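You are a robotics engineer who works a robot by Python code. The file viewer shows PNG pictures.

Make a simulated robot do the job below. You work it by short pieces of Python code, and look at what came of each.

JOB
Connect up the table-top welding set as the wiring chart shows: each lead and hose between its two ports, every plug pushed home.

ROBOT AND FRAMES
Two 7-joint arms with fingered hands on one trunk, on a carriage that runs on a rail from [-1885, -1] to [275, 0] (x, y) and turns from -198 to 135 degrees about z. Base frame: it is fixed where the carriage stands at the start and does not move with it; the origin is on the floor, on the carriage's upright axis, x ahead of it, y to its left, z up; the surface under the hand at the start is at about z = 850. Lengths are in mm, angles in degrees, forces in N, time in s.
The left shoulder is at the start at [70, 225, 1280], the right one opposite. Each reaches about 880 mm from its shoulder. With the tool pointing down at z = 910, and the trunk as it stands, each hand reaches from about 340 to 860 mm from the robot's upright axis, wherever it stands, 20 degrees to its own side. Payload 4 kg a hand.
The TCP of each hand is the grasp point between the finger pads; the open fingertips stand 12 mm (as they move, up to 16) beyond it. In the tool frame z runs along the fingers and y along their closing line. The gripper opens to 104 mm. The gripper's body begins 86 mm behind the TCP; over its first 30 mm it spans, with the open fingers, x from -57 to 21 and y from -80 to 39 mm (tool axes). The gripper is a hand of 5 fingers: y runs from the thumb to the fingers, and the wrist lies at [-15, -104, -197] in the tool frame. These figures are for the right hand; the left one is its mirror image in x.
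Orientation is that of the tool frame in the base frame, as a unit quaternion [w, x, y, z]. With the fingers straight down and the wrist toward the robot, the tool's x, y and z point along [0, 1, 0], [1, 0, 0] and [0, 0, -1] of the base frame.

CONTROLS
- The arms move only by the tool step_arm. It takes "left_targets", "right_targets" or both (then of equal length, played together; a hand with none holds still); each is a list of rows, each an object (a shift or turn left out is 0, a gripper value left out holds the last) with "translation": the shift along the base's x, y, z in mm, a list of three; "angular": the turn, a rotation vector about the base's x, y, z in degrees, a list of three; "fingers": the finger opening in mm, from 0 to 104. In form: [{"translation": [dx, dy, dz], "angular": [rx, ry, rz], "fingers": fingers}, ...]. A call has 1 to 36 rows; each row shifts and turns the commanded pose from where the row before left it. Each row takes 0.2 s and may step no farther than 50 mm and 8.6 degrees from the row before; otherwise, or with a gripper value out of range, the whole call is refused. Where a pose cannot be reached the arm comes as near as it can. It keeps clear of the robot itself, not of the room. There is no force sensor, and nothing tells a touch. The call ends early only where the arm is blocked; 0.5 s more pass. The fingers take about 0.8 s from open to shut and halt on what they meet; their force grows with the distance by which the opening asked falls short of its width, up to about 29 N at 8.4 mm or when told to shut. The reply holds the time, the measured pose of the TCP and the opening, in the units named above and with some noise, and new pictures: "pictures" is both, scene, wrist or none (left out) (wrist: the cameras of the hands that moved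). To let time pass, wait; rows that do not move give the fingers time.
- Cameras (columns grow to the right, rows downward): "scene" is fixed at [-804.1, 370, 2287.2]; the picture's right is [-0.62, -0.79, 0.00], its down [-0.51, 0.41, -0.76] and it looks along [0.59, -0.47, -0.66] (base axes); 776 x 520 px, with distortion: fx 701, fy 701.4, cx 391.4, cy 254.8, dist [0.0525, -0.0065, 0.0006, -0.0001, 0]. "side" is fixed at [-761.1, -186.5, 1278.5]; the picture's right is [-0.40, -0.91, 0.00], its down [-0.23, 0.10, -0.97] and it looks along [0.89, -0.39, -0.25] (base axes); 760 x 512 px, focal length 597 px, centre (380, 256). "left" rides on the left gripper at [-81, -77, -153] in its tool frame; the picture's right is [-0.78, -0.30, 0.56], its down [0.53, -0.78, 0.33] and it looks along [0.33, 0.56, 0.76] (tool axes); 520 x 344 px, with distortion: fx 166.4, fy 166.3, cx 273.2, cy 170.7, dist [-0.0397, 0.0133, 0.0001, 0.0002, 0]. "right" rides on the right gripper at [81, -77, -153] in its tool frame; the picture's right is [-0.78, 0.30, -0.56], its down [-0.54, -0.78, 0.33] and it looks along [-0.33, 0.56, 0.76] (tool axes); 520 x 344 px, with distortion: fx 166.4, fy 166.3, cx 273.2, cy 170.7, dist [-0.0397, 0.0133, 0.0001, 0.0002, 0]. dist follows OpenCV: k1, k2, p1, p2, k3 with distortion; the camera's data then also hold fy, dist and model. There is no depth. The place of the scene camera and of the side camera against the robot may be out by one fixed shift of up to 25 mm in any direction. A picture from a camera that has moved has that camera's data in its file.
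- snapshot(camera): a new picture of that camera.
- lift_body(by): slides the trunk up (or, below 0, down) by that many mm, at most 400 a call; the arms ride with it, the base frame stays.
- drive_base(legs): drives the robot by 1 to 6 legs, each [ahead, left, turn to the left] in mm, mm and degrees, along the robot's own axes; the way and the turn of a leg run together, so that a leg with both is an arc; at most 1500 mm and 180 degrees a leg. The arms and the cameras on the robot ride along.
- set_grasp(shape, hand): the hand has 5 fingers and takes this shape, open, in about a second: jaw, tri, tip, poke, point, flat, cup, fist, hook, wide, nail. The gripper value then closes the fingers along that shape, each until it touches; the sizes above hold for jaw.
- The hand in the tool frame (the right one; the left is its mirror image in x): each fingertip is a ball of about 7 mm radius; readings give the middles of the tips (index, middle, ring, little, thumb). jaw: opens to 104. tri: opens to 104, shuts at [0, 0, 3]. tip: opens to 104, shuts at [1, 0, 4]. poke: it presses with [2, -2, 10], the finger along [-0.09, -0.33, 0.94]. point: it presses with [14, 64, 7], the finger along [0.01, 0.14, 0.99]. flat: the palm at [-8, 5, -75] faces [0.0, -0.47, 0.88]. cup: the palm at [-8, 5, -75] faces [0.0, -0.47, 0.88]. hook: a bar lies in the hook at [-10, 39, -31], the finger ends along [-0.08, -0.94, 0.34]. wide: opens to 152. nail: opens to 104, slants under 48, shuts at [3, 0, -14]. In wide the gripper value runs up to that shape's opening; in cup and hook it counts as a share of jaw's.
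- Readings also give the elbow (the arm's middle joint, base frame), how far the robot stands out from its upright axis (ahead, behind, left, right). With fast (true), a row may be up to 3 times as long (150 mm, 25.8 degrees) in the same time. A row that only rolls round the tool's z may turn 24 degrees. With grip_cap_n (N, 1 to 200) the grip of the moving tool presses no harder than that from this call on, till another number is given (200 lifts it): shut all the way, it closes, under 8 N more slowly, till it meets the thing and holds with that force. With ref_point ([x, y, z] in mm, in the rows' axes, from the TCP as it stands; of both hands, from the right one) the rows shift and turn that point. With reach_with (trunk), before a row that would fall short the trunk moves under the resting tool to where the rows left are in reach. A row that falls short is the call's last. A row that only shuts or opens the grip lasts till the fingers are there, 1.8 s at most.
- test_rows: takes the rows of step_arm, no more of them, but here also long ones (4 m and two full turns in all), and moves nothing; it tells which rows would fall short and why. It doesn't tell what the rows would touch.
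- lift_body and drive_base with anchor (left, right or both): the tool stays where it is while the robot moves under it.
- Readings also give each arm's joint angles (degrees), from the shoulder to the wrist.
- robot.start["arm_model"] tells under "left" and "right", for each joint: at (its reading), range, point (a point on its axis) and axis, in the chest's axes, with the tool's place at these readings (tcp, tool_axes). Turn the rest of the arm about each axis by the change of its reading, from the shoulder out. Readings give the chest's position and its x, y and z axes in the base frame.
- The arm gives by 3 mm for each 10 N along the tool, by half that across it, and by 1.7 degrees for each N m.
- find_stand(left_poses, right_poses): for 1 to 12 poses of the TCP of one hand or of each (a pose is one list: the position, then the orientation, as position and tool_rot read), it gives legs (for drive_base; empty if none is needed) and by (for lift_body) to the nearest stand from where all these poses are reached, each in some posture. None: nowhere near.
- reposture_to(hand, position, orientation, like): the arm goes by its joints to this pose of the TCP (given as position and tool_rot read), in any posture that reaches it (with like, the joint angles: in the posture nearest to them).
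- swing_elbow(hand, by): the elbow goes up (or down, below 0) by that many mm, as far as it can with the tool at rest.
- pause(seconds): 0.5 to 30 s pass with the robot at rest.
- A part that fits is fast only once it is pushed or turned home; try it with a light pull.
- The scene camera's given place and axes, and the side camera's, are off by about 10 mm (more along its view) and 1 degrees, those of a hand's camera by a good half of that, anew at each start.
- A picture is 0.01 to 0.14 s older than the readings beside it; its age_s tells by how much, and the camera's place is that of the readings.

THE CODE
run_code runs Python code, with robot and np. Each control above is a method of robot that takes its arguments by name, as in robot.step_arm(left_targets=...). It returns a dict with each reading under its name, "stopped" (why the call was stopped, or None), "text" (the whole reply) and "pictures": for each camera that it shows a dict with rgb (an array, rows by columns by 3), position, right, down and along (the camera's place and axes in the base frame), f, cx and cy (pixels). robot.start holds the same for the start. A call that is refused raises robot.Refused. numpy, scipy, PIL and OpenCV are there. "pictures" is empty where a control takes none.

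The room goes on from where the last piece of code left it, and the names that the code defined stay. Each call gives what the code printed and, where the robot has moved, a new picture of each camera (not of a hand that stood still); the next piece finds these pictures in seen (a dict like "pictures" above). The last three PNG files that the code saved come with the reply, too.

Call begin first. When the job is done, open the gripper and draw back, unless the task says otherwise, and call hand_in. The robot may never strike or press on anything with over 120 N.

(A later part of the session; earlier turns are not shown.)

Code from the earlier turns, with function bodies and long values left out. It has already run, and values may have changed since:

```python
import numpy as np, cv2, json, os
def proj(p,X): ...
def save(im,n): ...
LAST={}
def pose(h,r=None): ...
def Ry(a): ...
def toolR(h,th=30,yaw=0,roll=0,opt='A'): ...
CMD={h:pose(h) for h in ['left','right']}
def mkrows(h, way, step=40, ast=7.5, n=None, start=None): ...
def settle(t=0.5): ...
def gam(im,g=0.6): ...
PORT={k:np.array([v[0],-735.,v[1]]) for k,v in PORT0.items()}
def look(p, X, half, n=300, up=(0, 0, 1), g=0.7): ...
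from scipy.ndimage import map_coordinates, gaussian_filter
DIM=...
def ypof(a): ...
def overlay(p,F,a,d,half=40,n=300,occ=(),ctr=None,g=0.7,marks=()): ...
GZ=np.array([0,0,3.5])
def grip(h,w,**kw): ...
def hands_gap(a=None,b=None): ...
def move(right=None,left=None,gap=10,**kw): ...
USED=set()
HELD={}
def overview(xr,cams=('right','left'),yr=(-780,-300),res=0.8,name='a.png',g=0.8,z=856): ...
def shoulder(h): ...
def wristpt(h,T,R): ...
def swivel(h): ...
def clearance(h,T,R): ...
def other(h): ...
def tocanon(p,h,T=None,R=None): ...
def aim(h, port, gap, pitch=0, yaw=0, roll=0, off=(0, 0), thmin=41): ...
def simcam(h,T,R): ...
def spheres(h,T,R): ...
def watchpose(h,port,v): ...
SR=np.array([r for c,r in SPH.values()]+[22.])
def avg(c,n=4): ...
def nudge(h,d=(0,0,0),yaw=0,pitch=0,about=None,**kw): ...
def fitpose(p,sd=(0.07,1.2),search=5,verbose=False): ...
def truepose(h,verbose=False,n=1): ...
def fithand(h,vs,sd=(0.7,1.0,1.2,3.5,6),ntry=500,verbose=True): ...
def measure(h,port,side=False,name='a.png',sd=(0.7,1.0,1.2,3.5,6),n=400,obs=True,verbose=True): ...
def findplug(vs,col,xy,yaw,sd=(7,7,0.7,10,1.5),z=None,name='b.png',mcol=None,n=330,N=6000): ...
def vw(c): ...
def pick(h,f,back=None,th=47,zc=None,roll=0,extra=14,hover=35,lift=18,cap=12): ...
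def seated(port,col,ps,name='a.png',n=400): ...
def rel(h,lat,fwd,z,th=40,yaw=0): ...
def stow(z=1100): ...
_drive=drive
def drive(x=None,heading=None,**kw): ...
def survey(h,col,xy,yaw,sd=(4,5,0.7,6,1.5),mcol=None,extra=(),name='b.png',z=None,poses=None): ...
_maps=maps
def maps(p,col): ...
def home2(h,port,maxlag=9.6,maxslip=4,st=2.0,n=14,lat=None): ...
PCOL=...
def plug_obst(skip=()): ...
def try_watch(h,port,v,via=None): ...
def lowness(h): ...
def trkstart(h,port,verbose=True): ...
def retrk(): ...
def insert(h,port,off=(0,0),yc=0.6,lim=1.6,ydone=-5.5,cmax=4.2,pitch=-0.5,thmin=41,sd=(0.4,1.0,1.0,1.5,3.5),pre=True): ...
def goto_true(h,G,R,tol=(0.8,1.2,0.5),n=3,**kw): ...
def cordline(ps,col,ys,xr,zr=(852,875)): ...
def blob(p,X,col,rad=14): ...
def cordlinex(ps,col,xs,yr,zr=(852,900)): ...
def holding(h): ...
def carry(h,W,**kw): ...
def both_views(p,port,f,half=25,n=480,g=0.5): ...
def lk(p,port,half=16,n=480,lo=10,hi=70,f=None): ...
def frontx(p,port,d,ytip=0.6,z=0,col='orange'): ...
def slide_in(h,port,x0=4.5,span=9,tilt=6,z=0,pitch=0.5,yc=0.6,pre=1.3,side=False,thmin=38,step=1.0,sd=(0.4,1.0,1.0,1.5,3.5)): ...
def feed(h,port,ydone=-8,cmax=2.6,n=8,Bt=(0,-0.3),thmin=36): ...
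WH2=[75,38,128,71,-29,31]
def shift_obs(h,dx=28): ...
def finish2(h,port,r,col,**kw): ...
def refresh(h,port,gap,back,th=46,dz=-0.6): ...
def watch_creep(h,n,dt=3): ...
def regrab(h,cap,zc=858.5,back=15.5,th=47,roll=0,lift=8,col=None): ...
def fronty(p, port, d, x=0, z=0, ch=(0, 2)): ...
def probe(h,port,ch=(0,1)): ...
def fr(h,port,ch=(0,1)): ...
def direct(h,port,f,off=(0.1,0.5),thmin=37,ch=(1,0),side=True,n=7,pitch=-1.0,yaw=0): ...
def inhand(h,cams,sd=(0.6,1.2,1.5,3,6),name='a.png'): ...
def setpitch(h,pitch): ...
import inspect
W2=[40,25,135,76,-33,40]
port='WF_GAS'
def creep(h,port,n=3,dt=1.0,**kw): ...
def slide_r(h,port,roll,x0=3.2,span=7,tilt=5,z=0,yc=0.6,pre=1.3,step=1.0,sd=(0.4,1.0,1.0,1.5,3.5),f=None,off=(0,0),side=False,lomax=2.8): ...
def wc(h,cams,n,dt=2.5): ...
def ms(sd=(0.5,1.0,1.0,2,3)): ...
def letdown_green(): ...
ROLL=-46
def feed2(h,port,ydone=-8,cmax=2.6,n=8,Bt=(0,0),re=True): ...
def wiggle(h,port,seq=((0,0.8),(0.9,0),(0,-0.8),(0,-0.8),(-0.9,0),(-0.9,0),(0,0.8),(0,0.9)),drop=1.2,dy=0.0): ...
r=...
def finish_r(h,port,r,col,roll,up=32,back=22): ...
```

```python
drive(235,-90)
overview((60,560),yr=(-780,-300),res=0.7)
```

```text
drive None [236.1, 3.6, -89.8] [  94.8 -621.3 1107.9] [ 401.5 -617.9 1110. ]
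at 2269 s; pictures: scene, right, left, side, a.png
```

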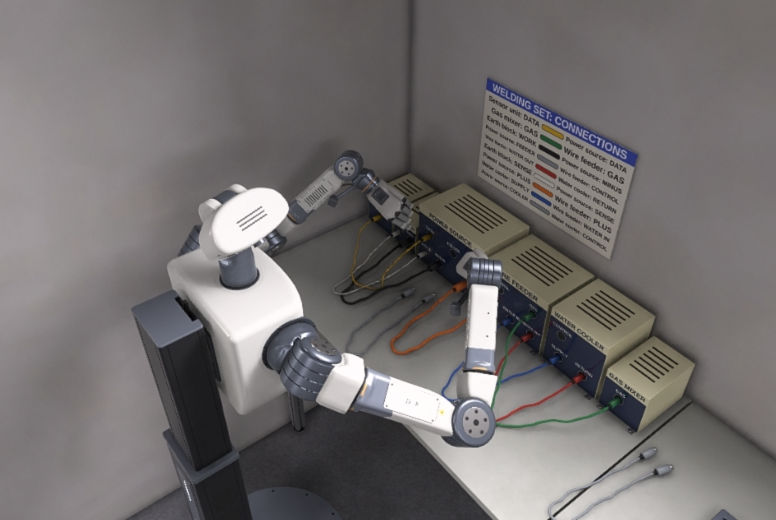

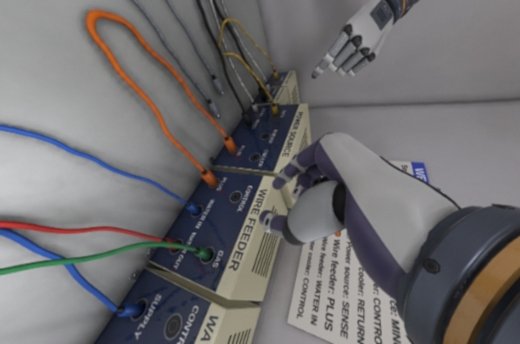

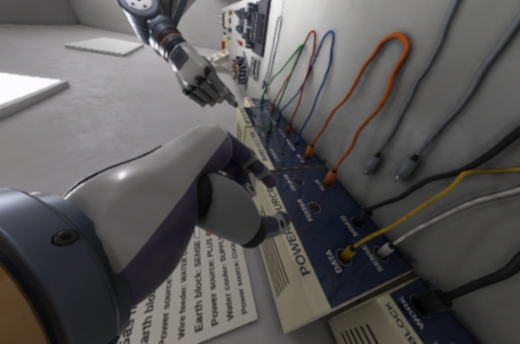

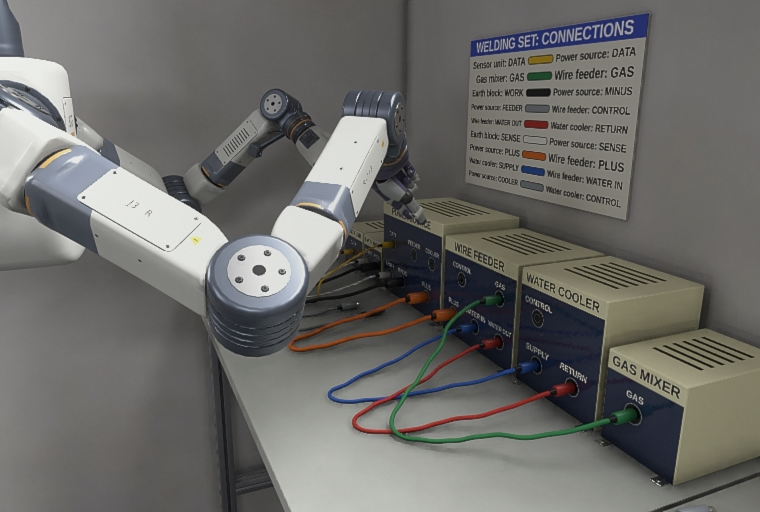

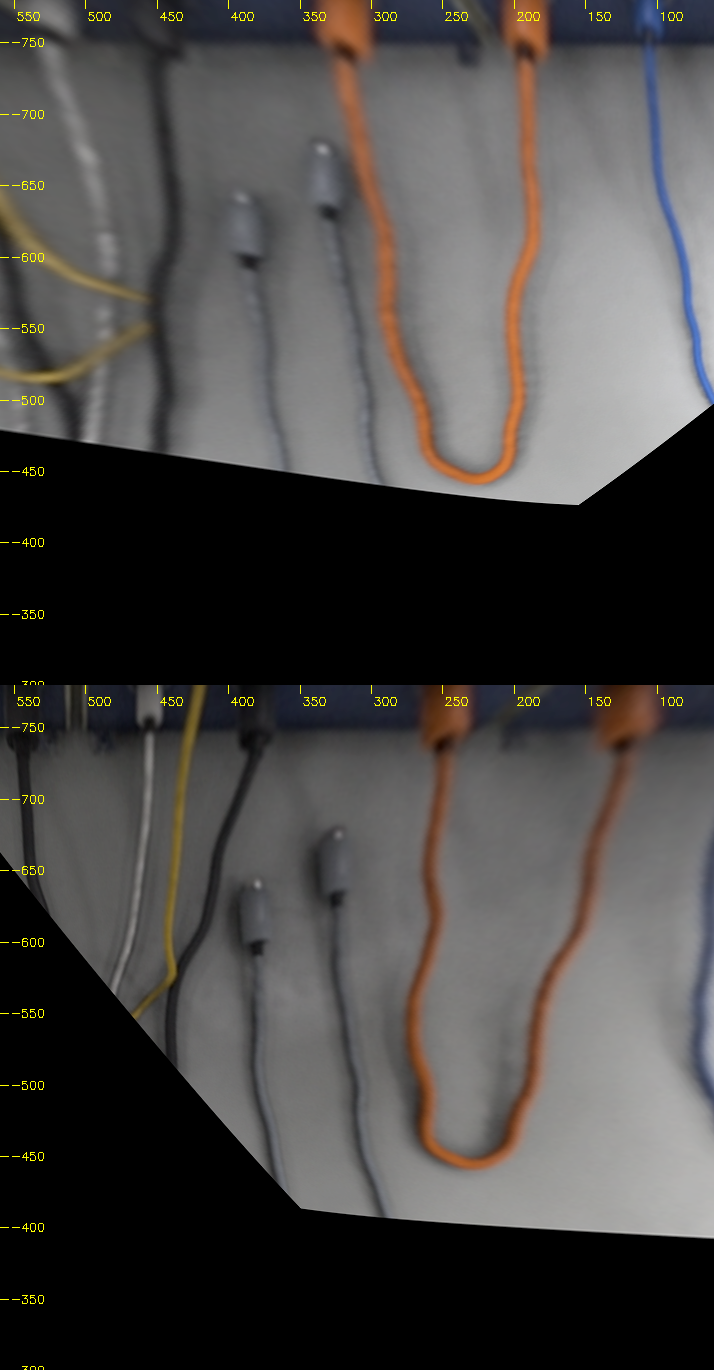

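```python
Rside=(np.array([195,-665,945.]),toolR('right',42,0,-12))
move(right=[(np.array([170,-640,1040.]),toolR('right',42,0,-6)),Rside],quiet=True,step=35); settle()
f=survey('left','grey',(330,-668),8,sd=(4,5,0.7,6,2),mcol='greyt',extra=('right',))
```

```text
Traceback (most recent call last):
  File "code335", line 3, in <module>
    f=survey('left','grey',(330,-668),8,sd=(4,5,0.7,6,2),mcol='greyt',extra=('right',))
  File "code79", line 5, in survey
    move(**{h:(G+off,toolR(h,t,yw))},quiet=True); settle(); vs.append(vw(h))
    ~~~~^^^^^^^^^^^^^^^^^^^^^^^^^^^^^^^^^^^^^^^^
  File "code31", line 50, in move
    if g[0]<min(gap,g0-0.01): raise RuntimeError(f'hands too near {g}')
                              ^^^^^^^^^^^^^^^^^^^^^^^^^^^^^^^^^^^^^^^^^
RuntimeError: hands too near (np.float64(1.0), 'idxk', 'prox')
at 2272 s; pictures: scene, right, side
```

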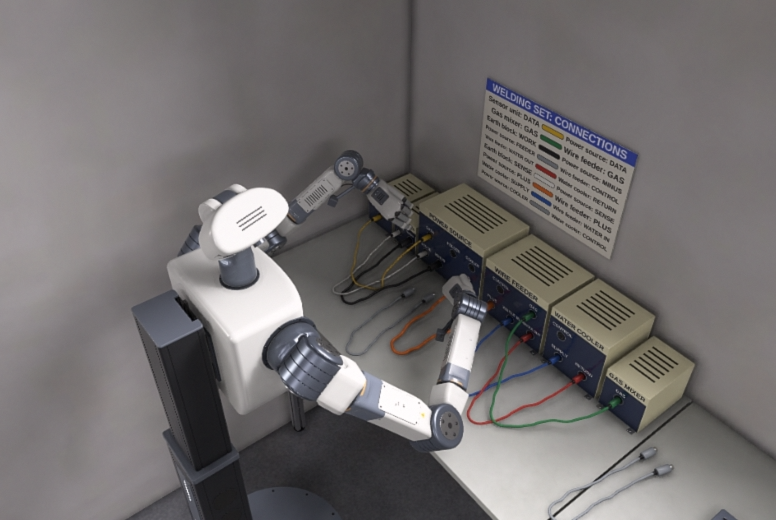

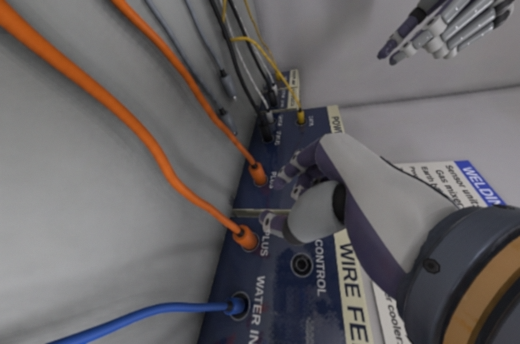

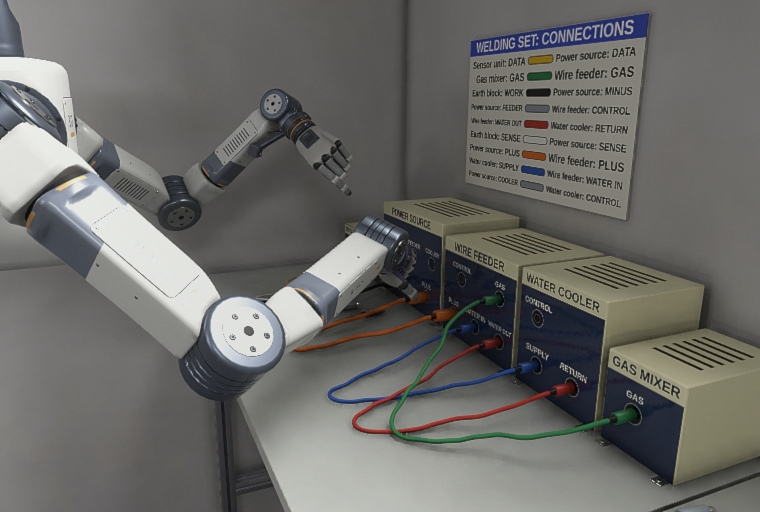

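```python
Rside=(np.array([178,-665,948.]),toolR('right',42,0,-12))
move(right=Rside,quiet=True); settle()
f=survey('left','grey',(330,-668),8,sd=(4,5,0.7,6,2),mcol='greyt',extra=('right',),poses=[((5,0,80),28,12),((0,0,45),45,8)])
```

```text
grey F [ 328.5 -666.9  861.5] yp [ 3.  -0.1] n [37, 40, 33] score 52
at 2277 s; pictures: scene, right, left, side, b.png
```

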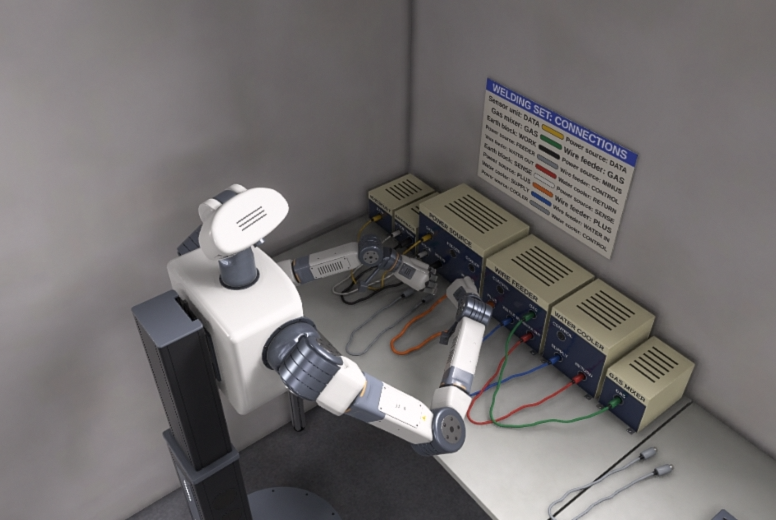

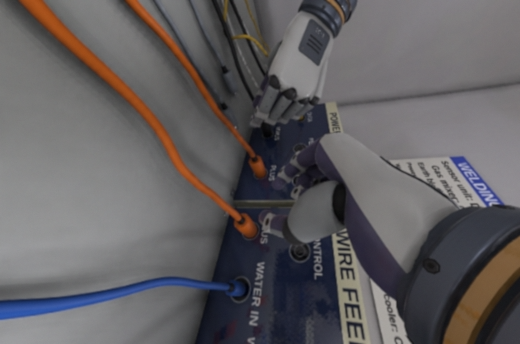

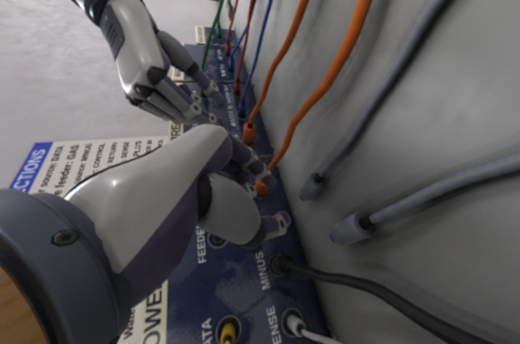

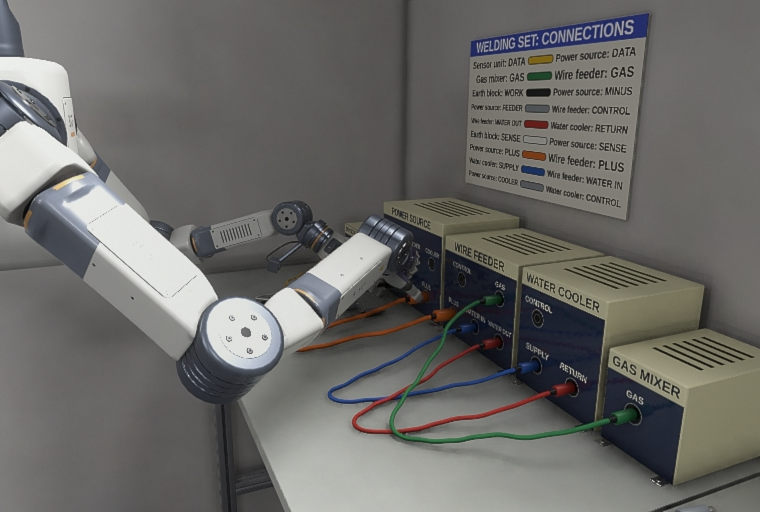

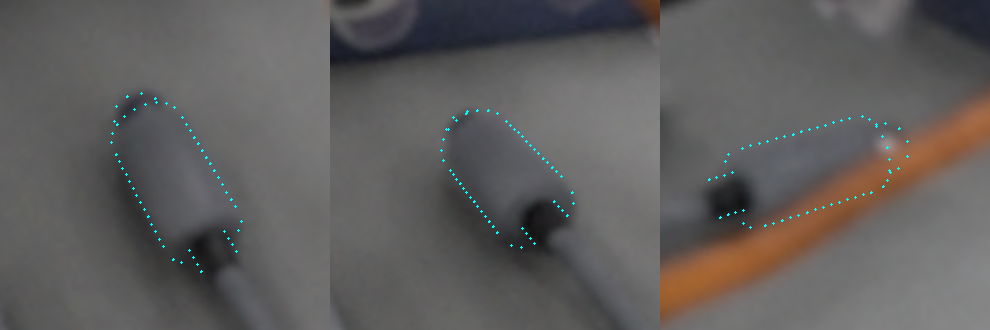

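```python
print(PCOL)
port='WF_CONTROL'; P=PORT[port]; fGR=f
for roll in (48,58):
    R=toolR('left',46,0,roll); T=P+[0,20,0]-R@GZ
    rows,_=mkrows('left',[(np.array([300,-640,925.]),toolR('left',46,0,10)),(np.array([220,-660,965.]),toolR('left',46,0,roll*0.75)),(T+[0,25,0],R),(T,R)]); t=robot.test_rows(left_targets=rows); print(roll,t['text'][:100],clearance('left',T,R)[:3],np.linalg.norm(wristpt('left',T,R)-shoulder('left')).round())
    S=spheres('left',T,R); ob=plug_obst(); print('obst',min(np.linalg.norm(s-c)-r-r2 for s,r in zip(S,SR) for c,r2 in ob).round())
for v in (W2,WH2):
    print(v,try_watch('left',port,v)[0]); Tw,Rw=watchpose('left',port,v); q=simcam('right',Tw,Rw); print(q['position']-P,proj(q,P),clearance('right',Tw,Rw)[:2],hands_gap((Tw,Rw),(T,R)))
    S=spheres('right',Tw,Rw); print('obst',min(np.linalg.norm(s-c)-r-r2 for s,r in zip(S,SR) for c,r2 in ob).round())
```

```text
{'GM_GAS': 'green', 'EB_WORK': 'black', 'PS_MINUS': 'black', 'EB_SENSE': 'white', 'PS_SENSE': 'white', 'SU_DATA': 'yellow', 'PS_DATA': 'yellow', 'PS_PLUS': 'orange', 'WF_PLUS': 'orange', 'WF_WOUT': 'red', 'WC_RETURN': 'red', 'WC_SUPPLY': 'blue', 'WF_WIN': 'blue', 'WF_GAS': 'green', 'PS_FEEDER': 'grey', 'WF_CONTROL': 'grey', 'PS_COOLER': 'grey', 'WC_CONTROL': 'grey'}
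48 every row is in reach
left fingertips at the last pose, as now bent (base frame): [[133.0, -730.0, 9 [(np.float64(14.5), 'lilk', 'box'), (np.float64(18.9), 'ringk', 'box'), (np.float64(29.2), 'midk', 'box')] 601.0
obst 46.0
58 every row is in reach
left fingertips at the last pose, as now bent (base frame): [[136.0, -730.0, 9 [(np.float64(14.5), 'lilk', 'box'), (np.float64(18.9), 'ringk', 'box'), (np.float64(29.2), 'midk', 'box')] 615.0
obst 34.0
[40, 25, 135, 76, -33, 40] True
[-156.4  145.9   51.9] [136.1 224.5] [(np.float64(54.8), 'thb', 'box'), (np.float64(66.6), 'wrist', 'box')] (np.float64(64.6), 'tip', 'idxk')
obst 80.0
[75, 38, 128, 71, -29, 31] True
[-201.8  159.7   63.4] [162.1 193.1] [(np.float64(69.0), 'thb', 'box'), (np.float64(89.5), 'cuff', 'box')] (np.float64(75.2), 'tip', 'idxk')
obst 102.0
at 2277 s; pictures: scene, side
```

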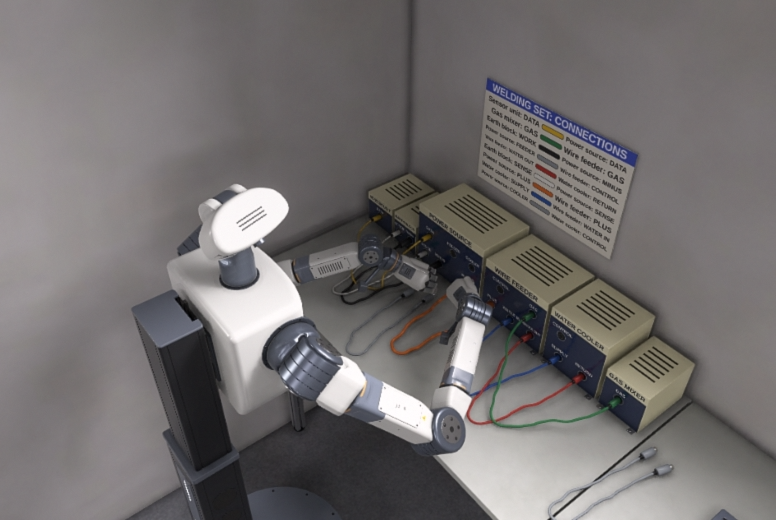

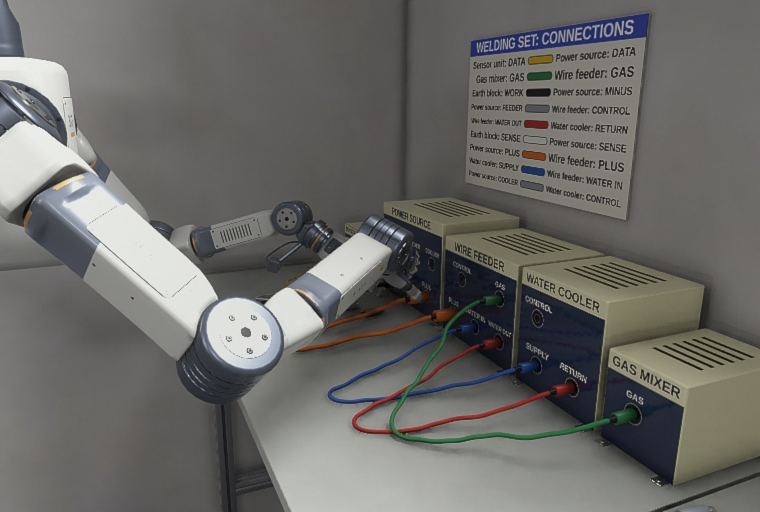

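```python
f=fGR; f['yp']=np.array([4.,0.])
pick('left',f,back=20,cap=12,th=48,zc=860.9,extra=11,lift=0.3); settle(0.6)
T,R=CMD['left']; move(left=(T+[0,0,8],R),quiet=True,step=4); settle()
print(HELD['left']['col']); HELD['left']['col']='greyt'
fh=inhand('left',['right'],sd=(0.6,1.2,1.2,3,3)); print(LAST['left_fingertips'],LAST['left_width'])
```

```text
left pick err [ 0.7 -0.1 -0.8] w 15.4 [-0.6, 13.6, 4.0] [0.2, -13.3, 2.9]
grey
left prior [ 0.  -1.  19.9  0.  -3.1] fit [ 0.1 -1.5 20.2  0.4  0. ] n [4, 15]
  world F [ 328.8 -667.7  870.4] [4.4 3. ] pinch [ 327.1 -647.6  868.3] lowness (-1.4, 20.6)
[[-0.6, 13.6, 4.0], [7.5, -1.9, -57.6], [25.5, -3.9, -64.5], [37.6, -6.1, -71.2], [-0.6, -14.2, 3.0]] 15.3
at 2284 s; pictures: scene, left, side, a.png
```

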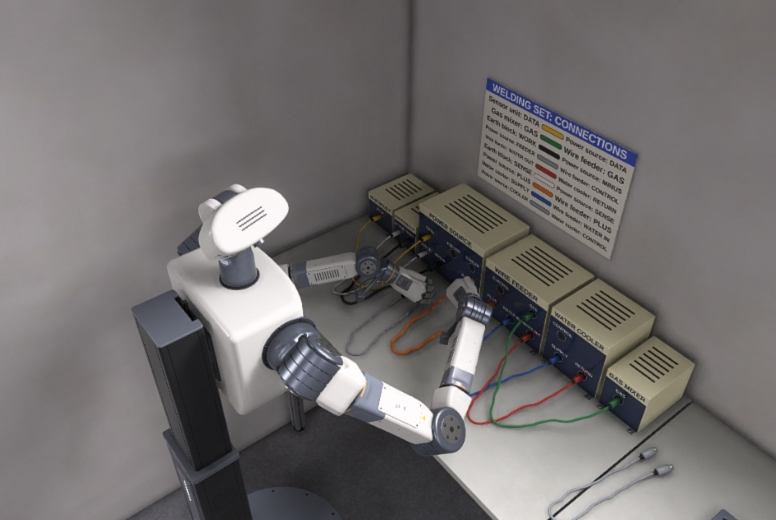

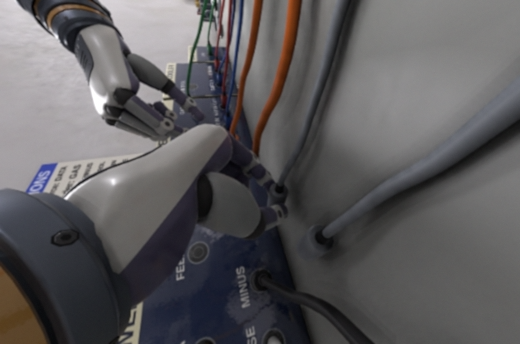

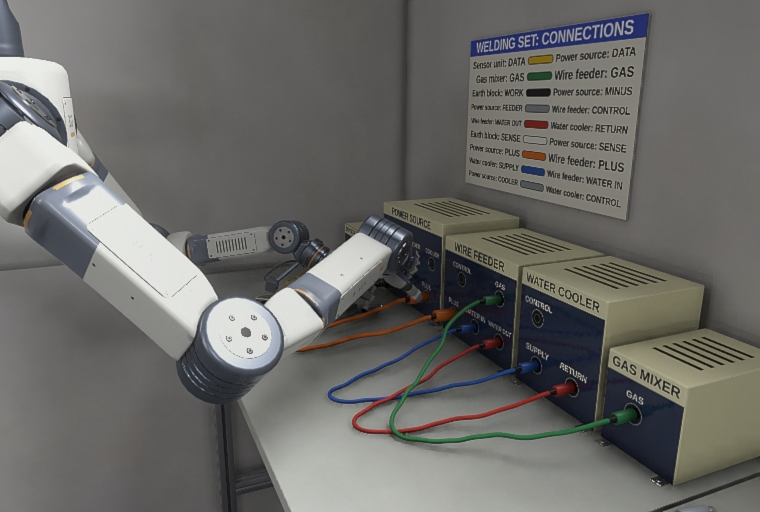

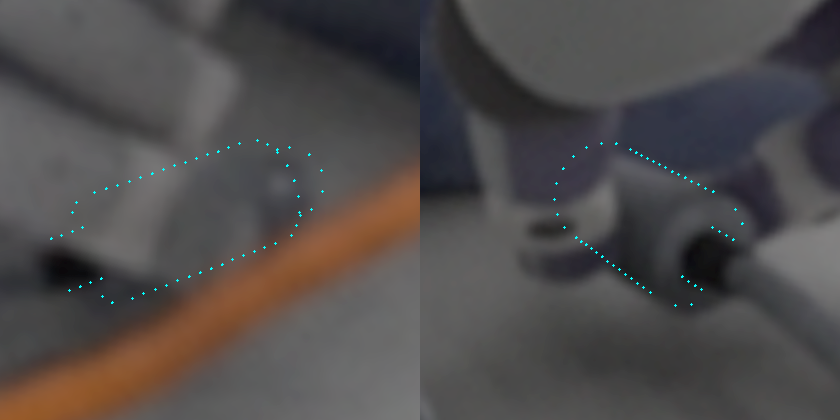

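```python
g=HELD['left']; g['col']='grey'; setpitch('left',-2)
move(right=[(np.array([140,-665,1040.]),toolR('right',55,12,-22)),watchpose('left',port,W2)],step=45,quiet=True)
ROLL=48
Ta,Ra=aim('left',port,14,roll=ROLL,pitch=-2,off=(0,-1))
W=[(np.array([315,-640,920.]),toolR('left',48,2,10)),(np.array([235,-655,965.]),toolR('left',48,-2,36)),(Ta,Ra)]
carry('left',[W],step=20,ast=6); settle()
f=creep('left',port,n=2,dt=0.5,sd=(0.7,1.2,1.2,3,5)); print(LAST['left_fingertips'])
```

```text
tip-port [-1.  17.1 -1.8] yaw,pitch [-1.5 -1.8] theta 56.3 marks [12, 21] w 15.4
   t 2290.0 low,back (0.7, 18.2) in-hand yaw,pitch [ 0.7 -2.3]
tip-port [-0.7 17.2 -1.3] yaw,pitch [-0.3 -0.6] theta 56.3 marks [12, 22] w 15.4
   t 2290.5 low,back (1.1, 18.1) in-hand yaw,pitch [ 0.6 -0.7]
[[-0.6, 13.6, 4.0], [7.5, -1.9, -57.6], [25.5, -3.9, -64.5], [37.6, -6.1, -71.2], [-0.2, -14.3, 2.7]]
at 2291 s; pictures: scene, right, left, side, a.png
```

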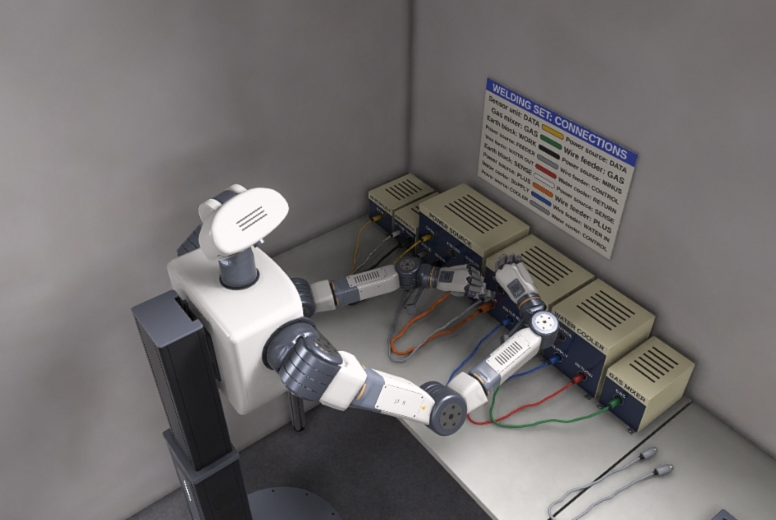

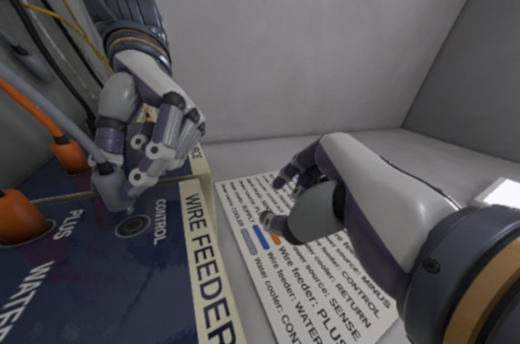

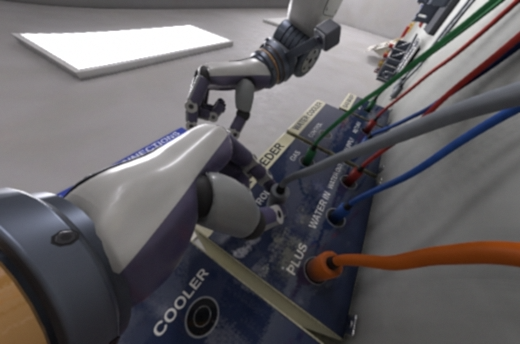

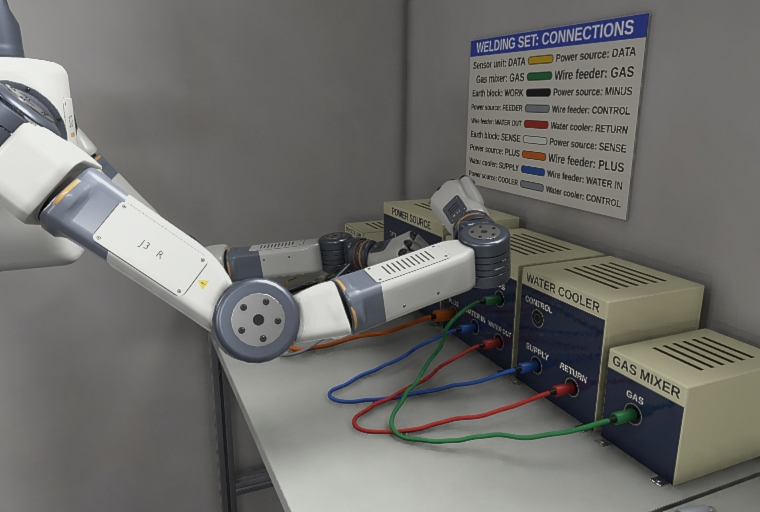

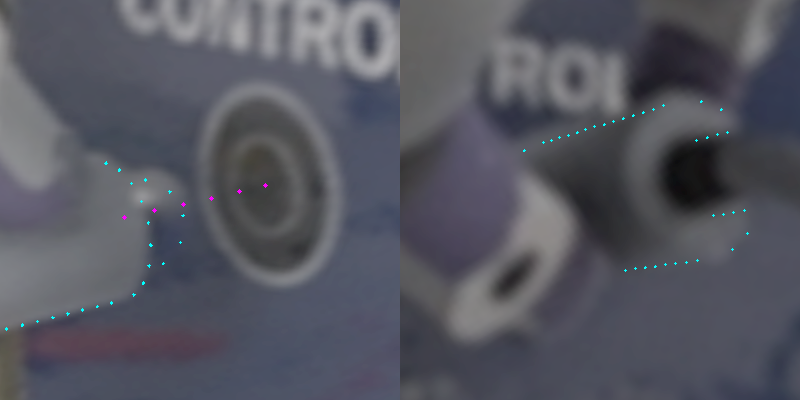

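```python
nudge('left',np.array([0,6,0])-f['tip'],yaw=-f['yp'][0],pitch=-f['yp'][1],margin=-14)
f=measure('left',port,sd=(0.5,1.0,1.0,2,3),verbose=False); print(lowness('left'),np.round(ypof(toolR('left',45)@HELD['left']['a']),1))
p=fitpose(avg('right',5))[0]
im,to,_=look(p,P+[0,18,0],30,600,g=1.0); im=np.clip((im.astype(float)-45)*2.2,0,255).astype(np.uint8)
mp=maps(p,'grey'); ims=[im]
for m in mp[:2]:
    pp=dict(p); pp['rgb']=np.repeat(np.clip(128+m*50,0,255).astype(np.uint8)[...,None],3,2); ims.append(cv2.resize(look(pp,P+[0,18,0],30,600,g=1.0)[0],(300,300)))
save(np.hstack([im,np.vstack(ims[1:])]),'b.png')
```

```text
tip-port [ 0.6  7.  -1.3] yaw,pitch [ 0.9 -0.4] theta 57.1 marks [11, 23] w 15.7
(2.9, 18.0) [ 1.2 -0.1]
at 2293 s; pictures: scene, left, side, a.png, b.png
```

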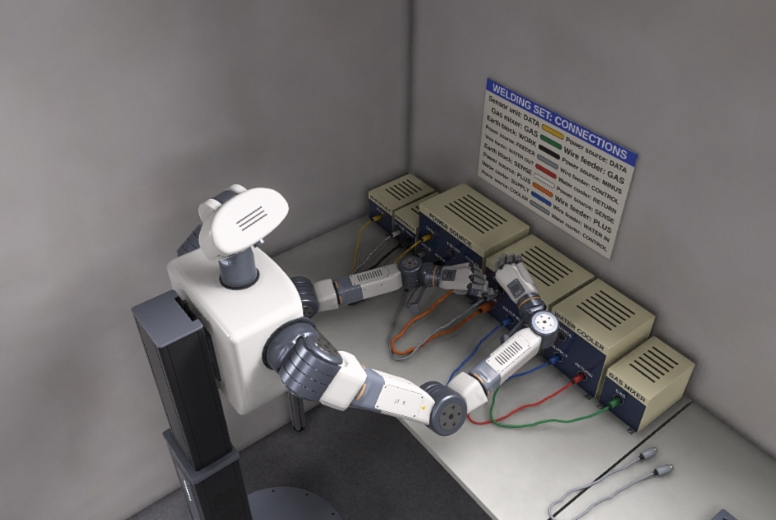

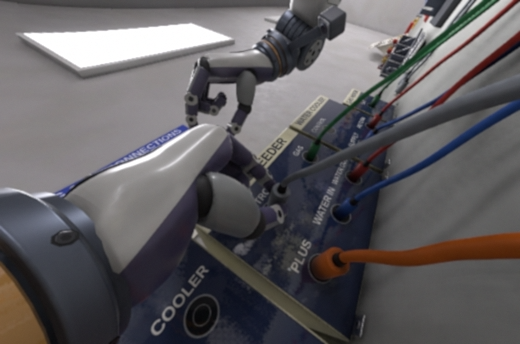

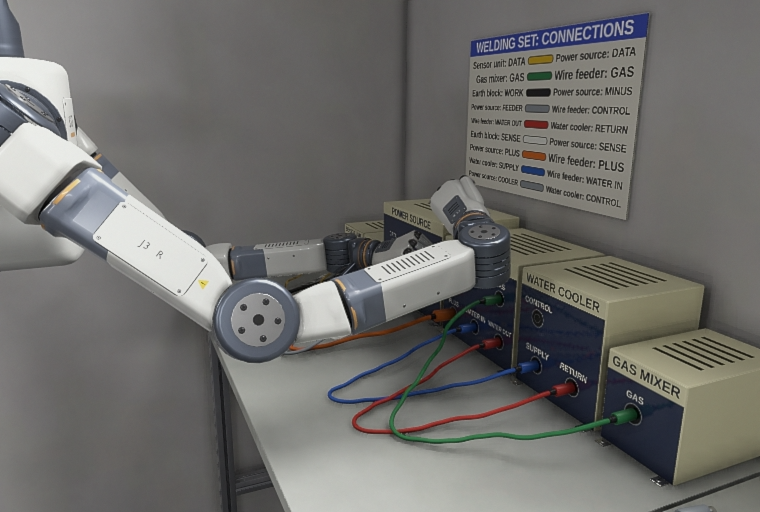

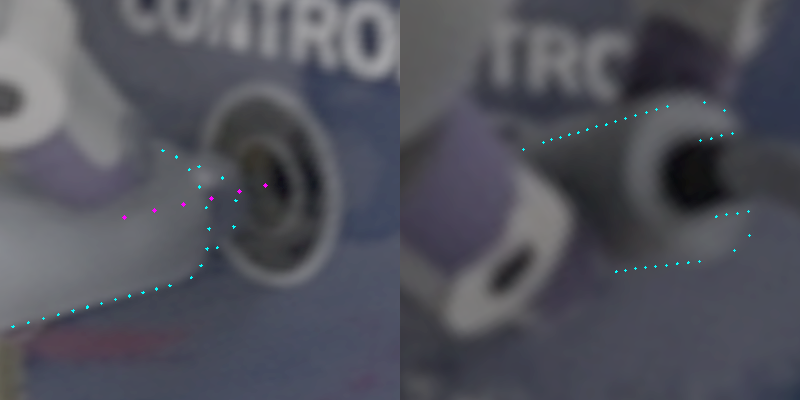

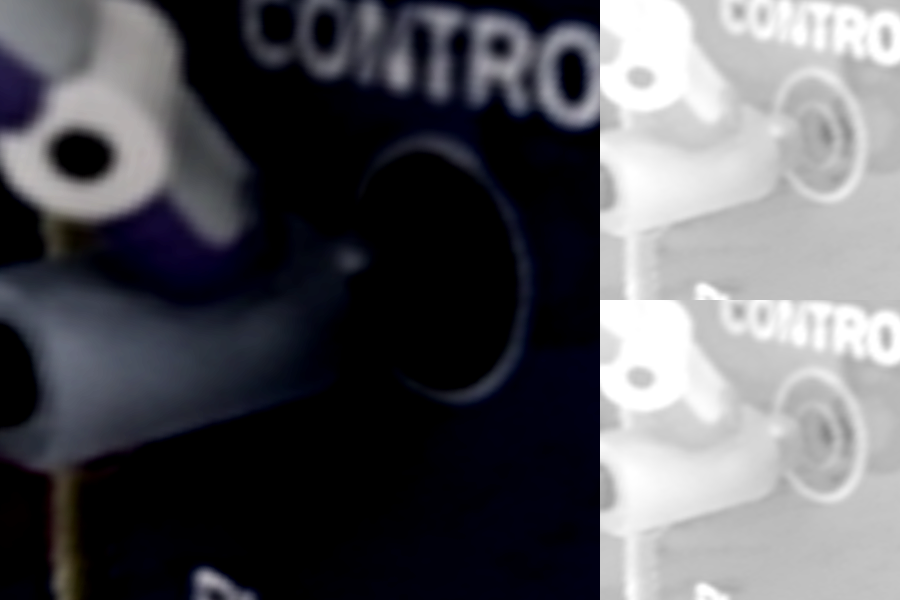

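```python
T_,R_,q=truepose('left',n=4); q['nomask']=True; pO=p
def showmaps(p,X,half,fn,n=420):
    im=gaussian_filter(p['rgb'].astype(np.float32),(0.4,0.4,0)); out=[gam(np.clip(look(p,X,half,n,g=1.0)[0]*2.0,0,255),0.9)]
    for f_ in fn:
        m=f_(im[...,0],im[...,1],im[...,2]); pp=dict(p); pp['rgb']=np.repeat(np.clip(128+m*50,0,255).astype(np.uint8)[...,None],3,2); out.append(look(pp,X,half,n,g=1.0)[0])
    return np.hstack(out)
fn=[lambda R,G,B:((R+G)/2-0.72*B)/6,lambda R,G,B:(np.log((R+G)/2+6)-np.log(B+6))*7+1.2]
save(np.vstack([showmaps(pO,P+[0,26,0],38,fn),showmaps(q,P+[0,36,0],30,fn)]),'a.png')
g=HELD['left']; F=T_+R_@g['F']; a=R_@g['a']
for nm,X in (('body',F-a*18+[-8,0,-3]),('bodytop',F-a*3+[-4,0,7]),('panel',P+[-25,0,0]),('panel2',P+[20,0,12]),('ring',P+[-9,0,0])):
    u=proj(pO,X).round().astype(int); print(nm,pO['rgb'][u[1],u[0]])
```

```text
body [61 63 68]
bodytop [47 49 53]
panel [24 29 47]
panel2 [36 37 45]
ring [11 11 13]
at 2293 s; pictures: a.png
```

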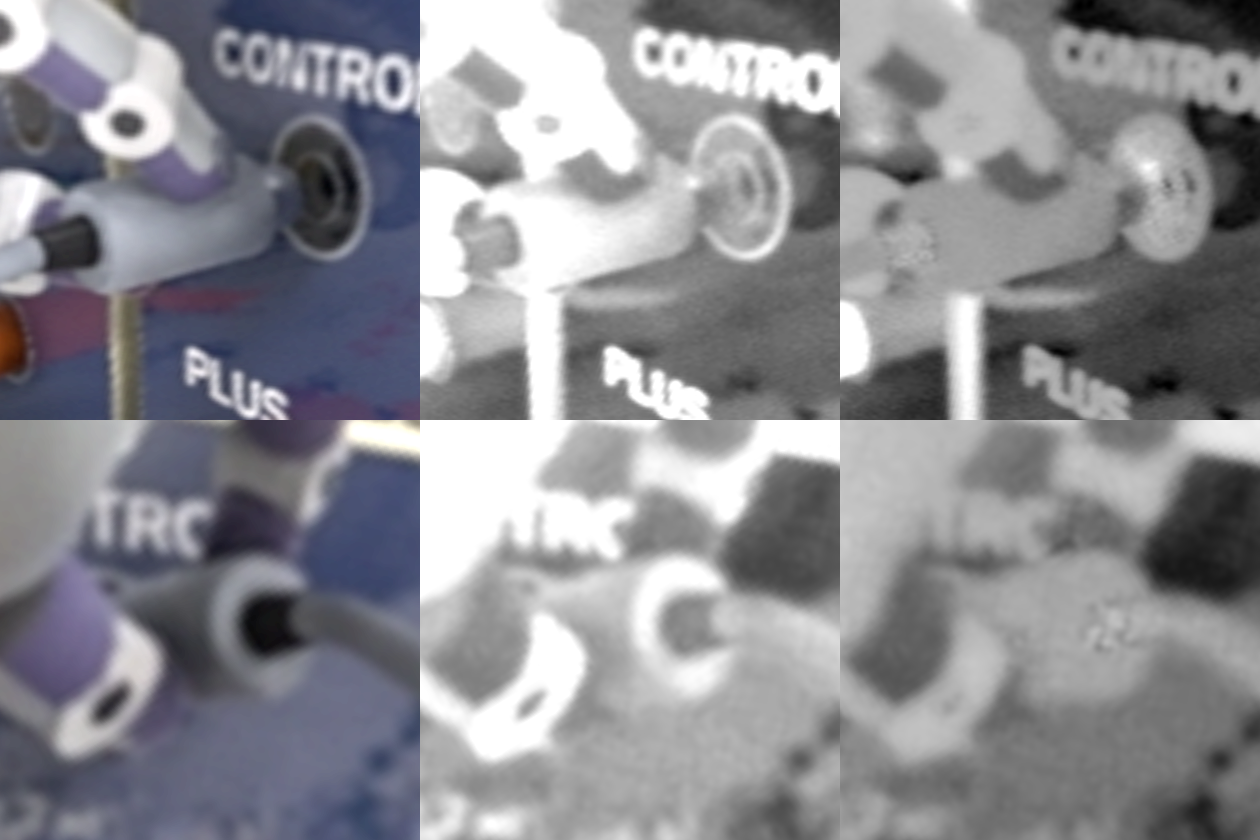

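```python
_maps3=maps
def maps(p,col):
    if col=='greyh':
        if 'mp_greyh' not in p:
            b=_maps(p,'grey'); im=gaussian_filter(p['rgb'].astype(np.float32),(0.5,0.5,0)); R_,G,B=im[...,0],im[...,1],im[...,2]
            x=np.minimum((np.log((R_+G)/2+6)-np.log(B+6))*7,-0.35)*0.8+np.clip((R_+G)/2,0,70)/90
            p['mp_greyh']=[x,x*0,b[2]]
        return p['mp_greyh']
    return _maps3(p,col)
DIM['greyh']=DIM['grey']; g=HELD['left']; g['col']='greyh'
q['nomask']=False
for k in range(2):
    fithand('left',[tocanon(p_,'left',T_,R_) for p_ in (pO,q)],(0.7,1.2,1.2,3,4))
F=T_+R_@g['F']; a=R_@g['a']; print('tip',F+a*11-P,ypof(a),lowness('left'))
q['nomask']=True; M=R_@toolR('left',45).T; occ=[(T_+M@c,r) for c,r in g['occ']]
def brt(p,k=2.0): pp=dict(p); pp['rgb']=np.clip(p['rgb']*k,0,255).astype(np.uint8); return pp
save(np.hstack([overlay(brt(p_),F,a,g['d'],36,640,occ=occ,g=0.9,marks=[P]) for p_ in (pO,q)]),'a.png')
```

```text
left prior [ 0.2 -4.9 17.1  1.2 -0.1] fit [ 0.3 -4.9 16.9  1.3 -0.1] n [26, 22]
left prior [ 0.3 -4.9 16.9  1.3 -0.1] fit [ 0.3 -4.9 16.9  1.4 -0. ] n [27, 22]
tip [ 0.9  7.1 -1.6] (np.float64(1.1418593305564864), np.float64(-0.46363563204005775)) (2.8, 17.8)
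at 2293 s; pictures: a.png
```

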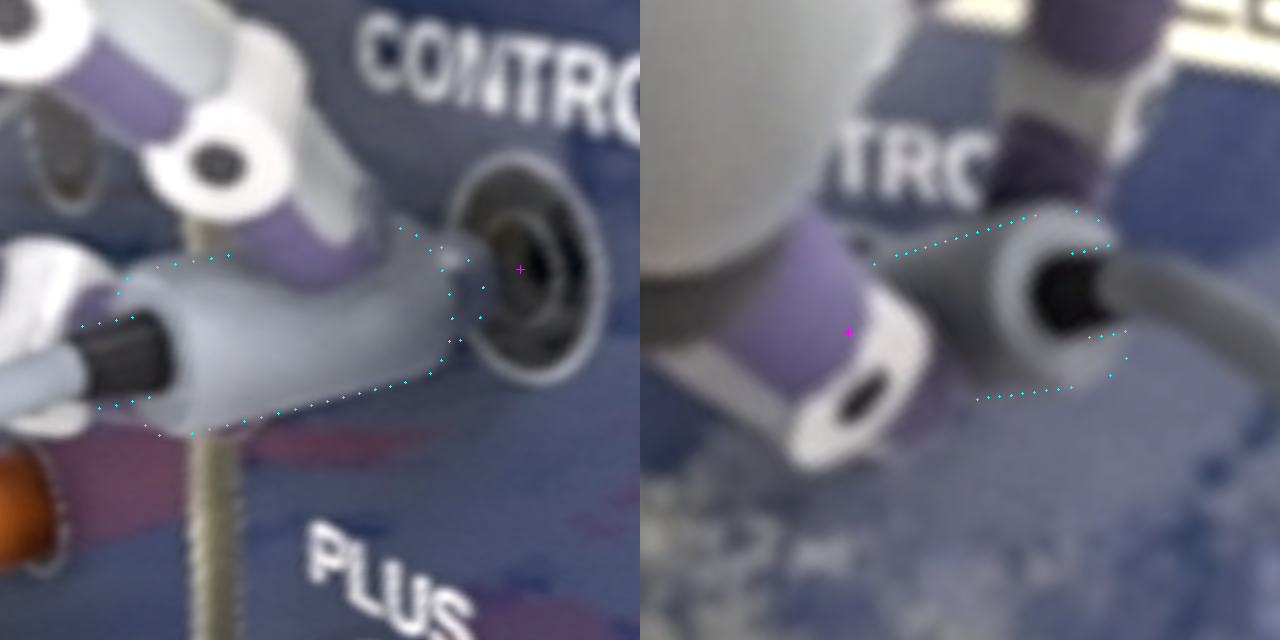

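```python
R=toolR('left',46,-4); T=np.array([137,-622,862.5])-R@GZ
move(left=[(np.array([142,-660,945.]),toolR('left',46,-2,32)),(np.array([138,-628,885.]),toolR('left',46,-4,4)),(T,R)],quiet=True,step=24,ast=8,test=False); settle()
print(holding('left'),LAST['left_width'],LAST['left_fingertips'])
HELD['left']['col']='greyt'
if holding('left'): fh=inhand('left',[],sd=(0.6,1.2,1.5,3,3))
```

```text
True 14.9 [[-0.2, 14.1, 2.5], [7.5, -1.9, -57.6], [25.5, -3.9, -64.5], [37.6, -6.1, -71.2], [-0.4, -12.5, 3.5]]
left prior [-0.5 -4.9 16.9  1.4 -0. ] fit [-0.6 -4.  17.4  1.3  0.5] n [25]
  world F [ 137.7 -639.7  861. ] [-2.7  1.5] pinch [ 139.1 -622.4  862. ] lowness (1.7, 17.9)
at 2296 s; pictures: scene, left, side, a.png
```

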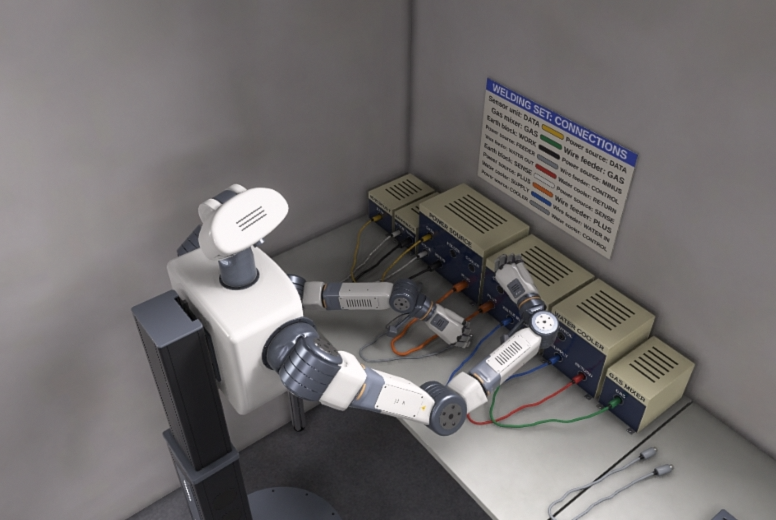

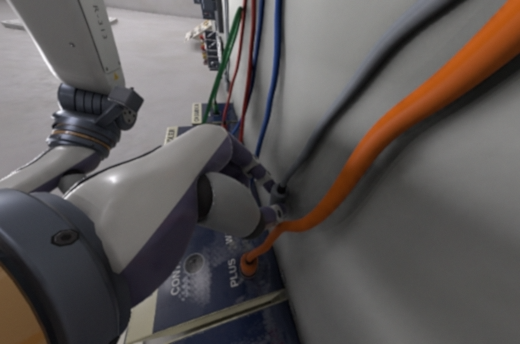

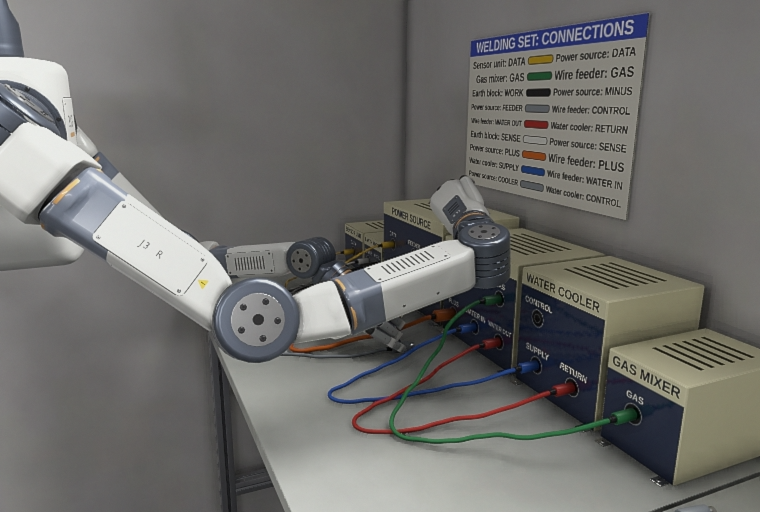

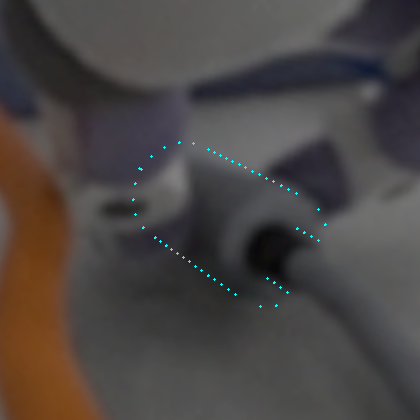

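```python
h='left'; grip(h,28); settle(0.6); HELD.pop(h)
T,R=CMD[h]; move(left=(T+[0,4,36],R),quiet=True,step=12); settle()
f=findplug([vw('left'),vw('right')],'grey',(137.7,-639.7),-3,sd=(4,3,0.3,6,1.0),mcol='greyt')
f=dict(f); print(f['F'],f['yp'])
```

```text
grey F [ 135.  -641.9  860.1] yp [-7.7  0.3] n [37, 0] score 14
[ 135.  -641.9  860.1] [-7.7  0.3]
at 2299 s; pictures: scene, left, side, b.png
```

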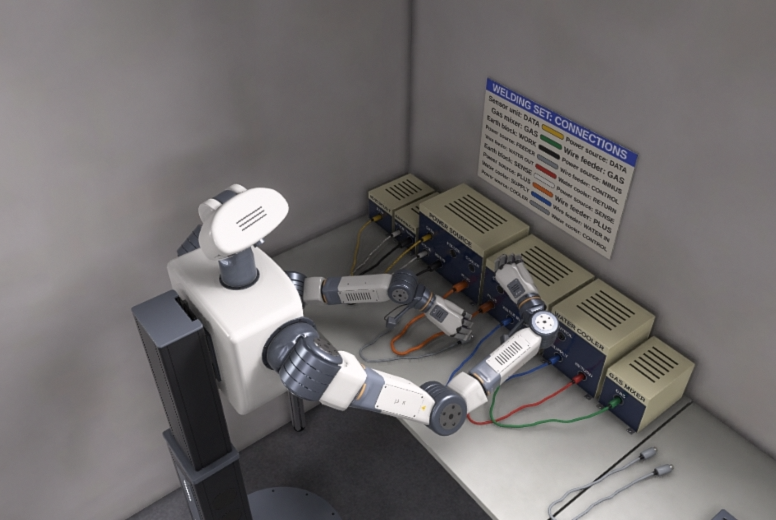

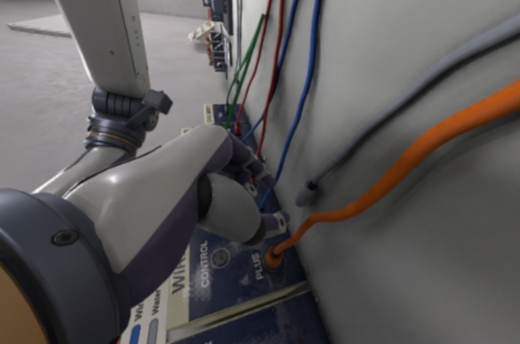

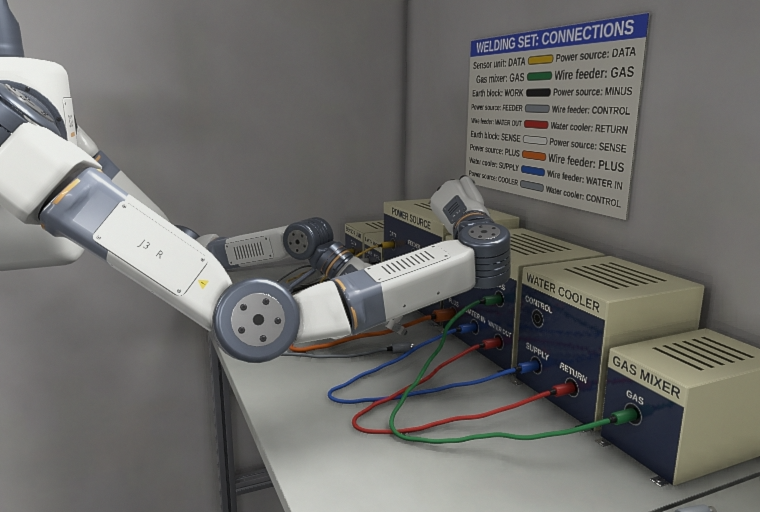

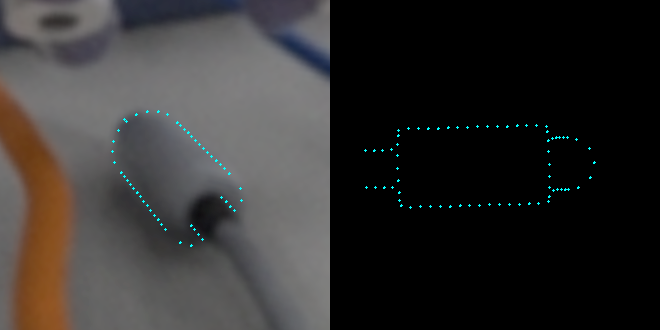

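```python
f['F'][2]=860.5
pick('left',f,back=20.5,cap=12,th=48,zc=859.3,extra=11,lift=0.3,roll=-2); settle(0.6)
T_,R_,q=truepose('left',n=2); print('pinch at grip',T_+R_@GZ)
T,R=CMD['left']; move(left=(T+[0,0,8],R),quiet=True,step=4); settle()
HELD['left']['col']='greyt'
fh=inhand('left',['side'],sd=(0.6,0.8,1.2,3,2)); print(LAST['left_fingertips'],LAST['left_width'])
```

```text
left pick err [-0.  -1.4 -0.7] w 12.3 [-1.5, 13.1, 4.6] [0.9, -14.4, 2.7]
pinch at grip [ 138.1 -622.2  859.5]
left prior [ 0.7 -0.7 19.2  0.  -2.7] fit [ 0.9 -0.9 18.2  0.7 -1. ] n [15, 21]
  world F [ 137.  -641.1  870. ] [-6.8  1.9] pinch [ 138.2 -623.   867.9] lowness (-1.9, 18.3)
[[-1.5, 13.1, 4.6], [7.8, -2.5, -57.7], [24.6, -4.7, -65.5], [37.6, -5.7, -70.6], [0.9, -14.4, 2.7]] 12.3
at 2307 s; pictures: scene, left, side, a.png
```

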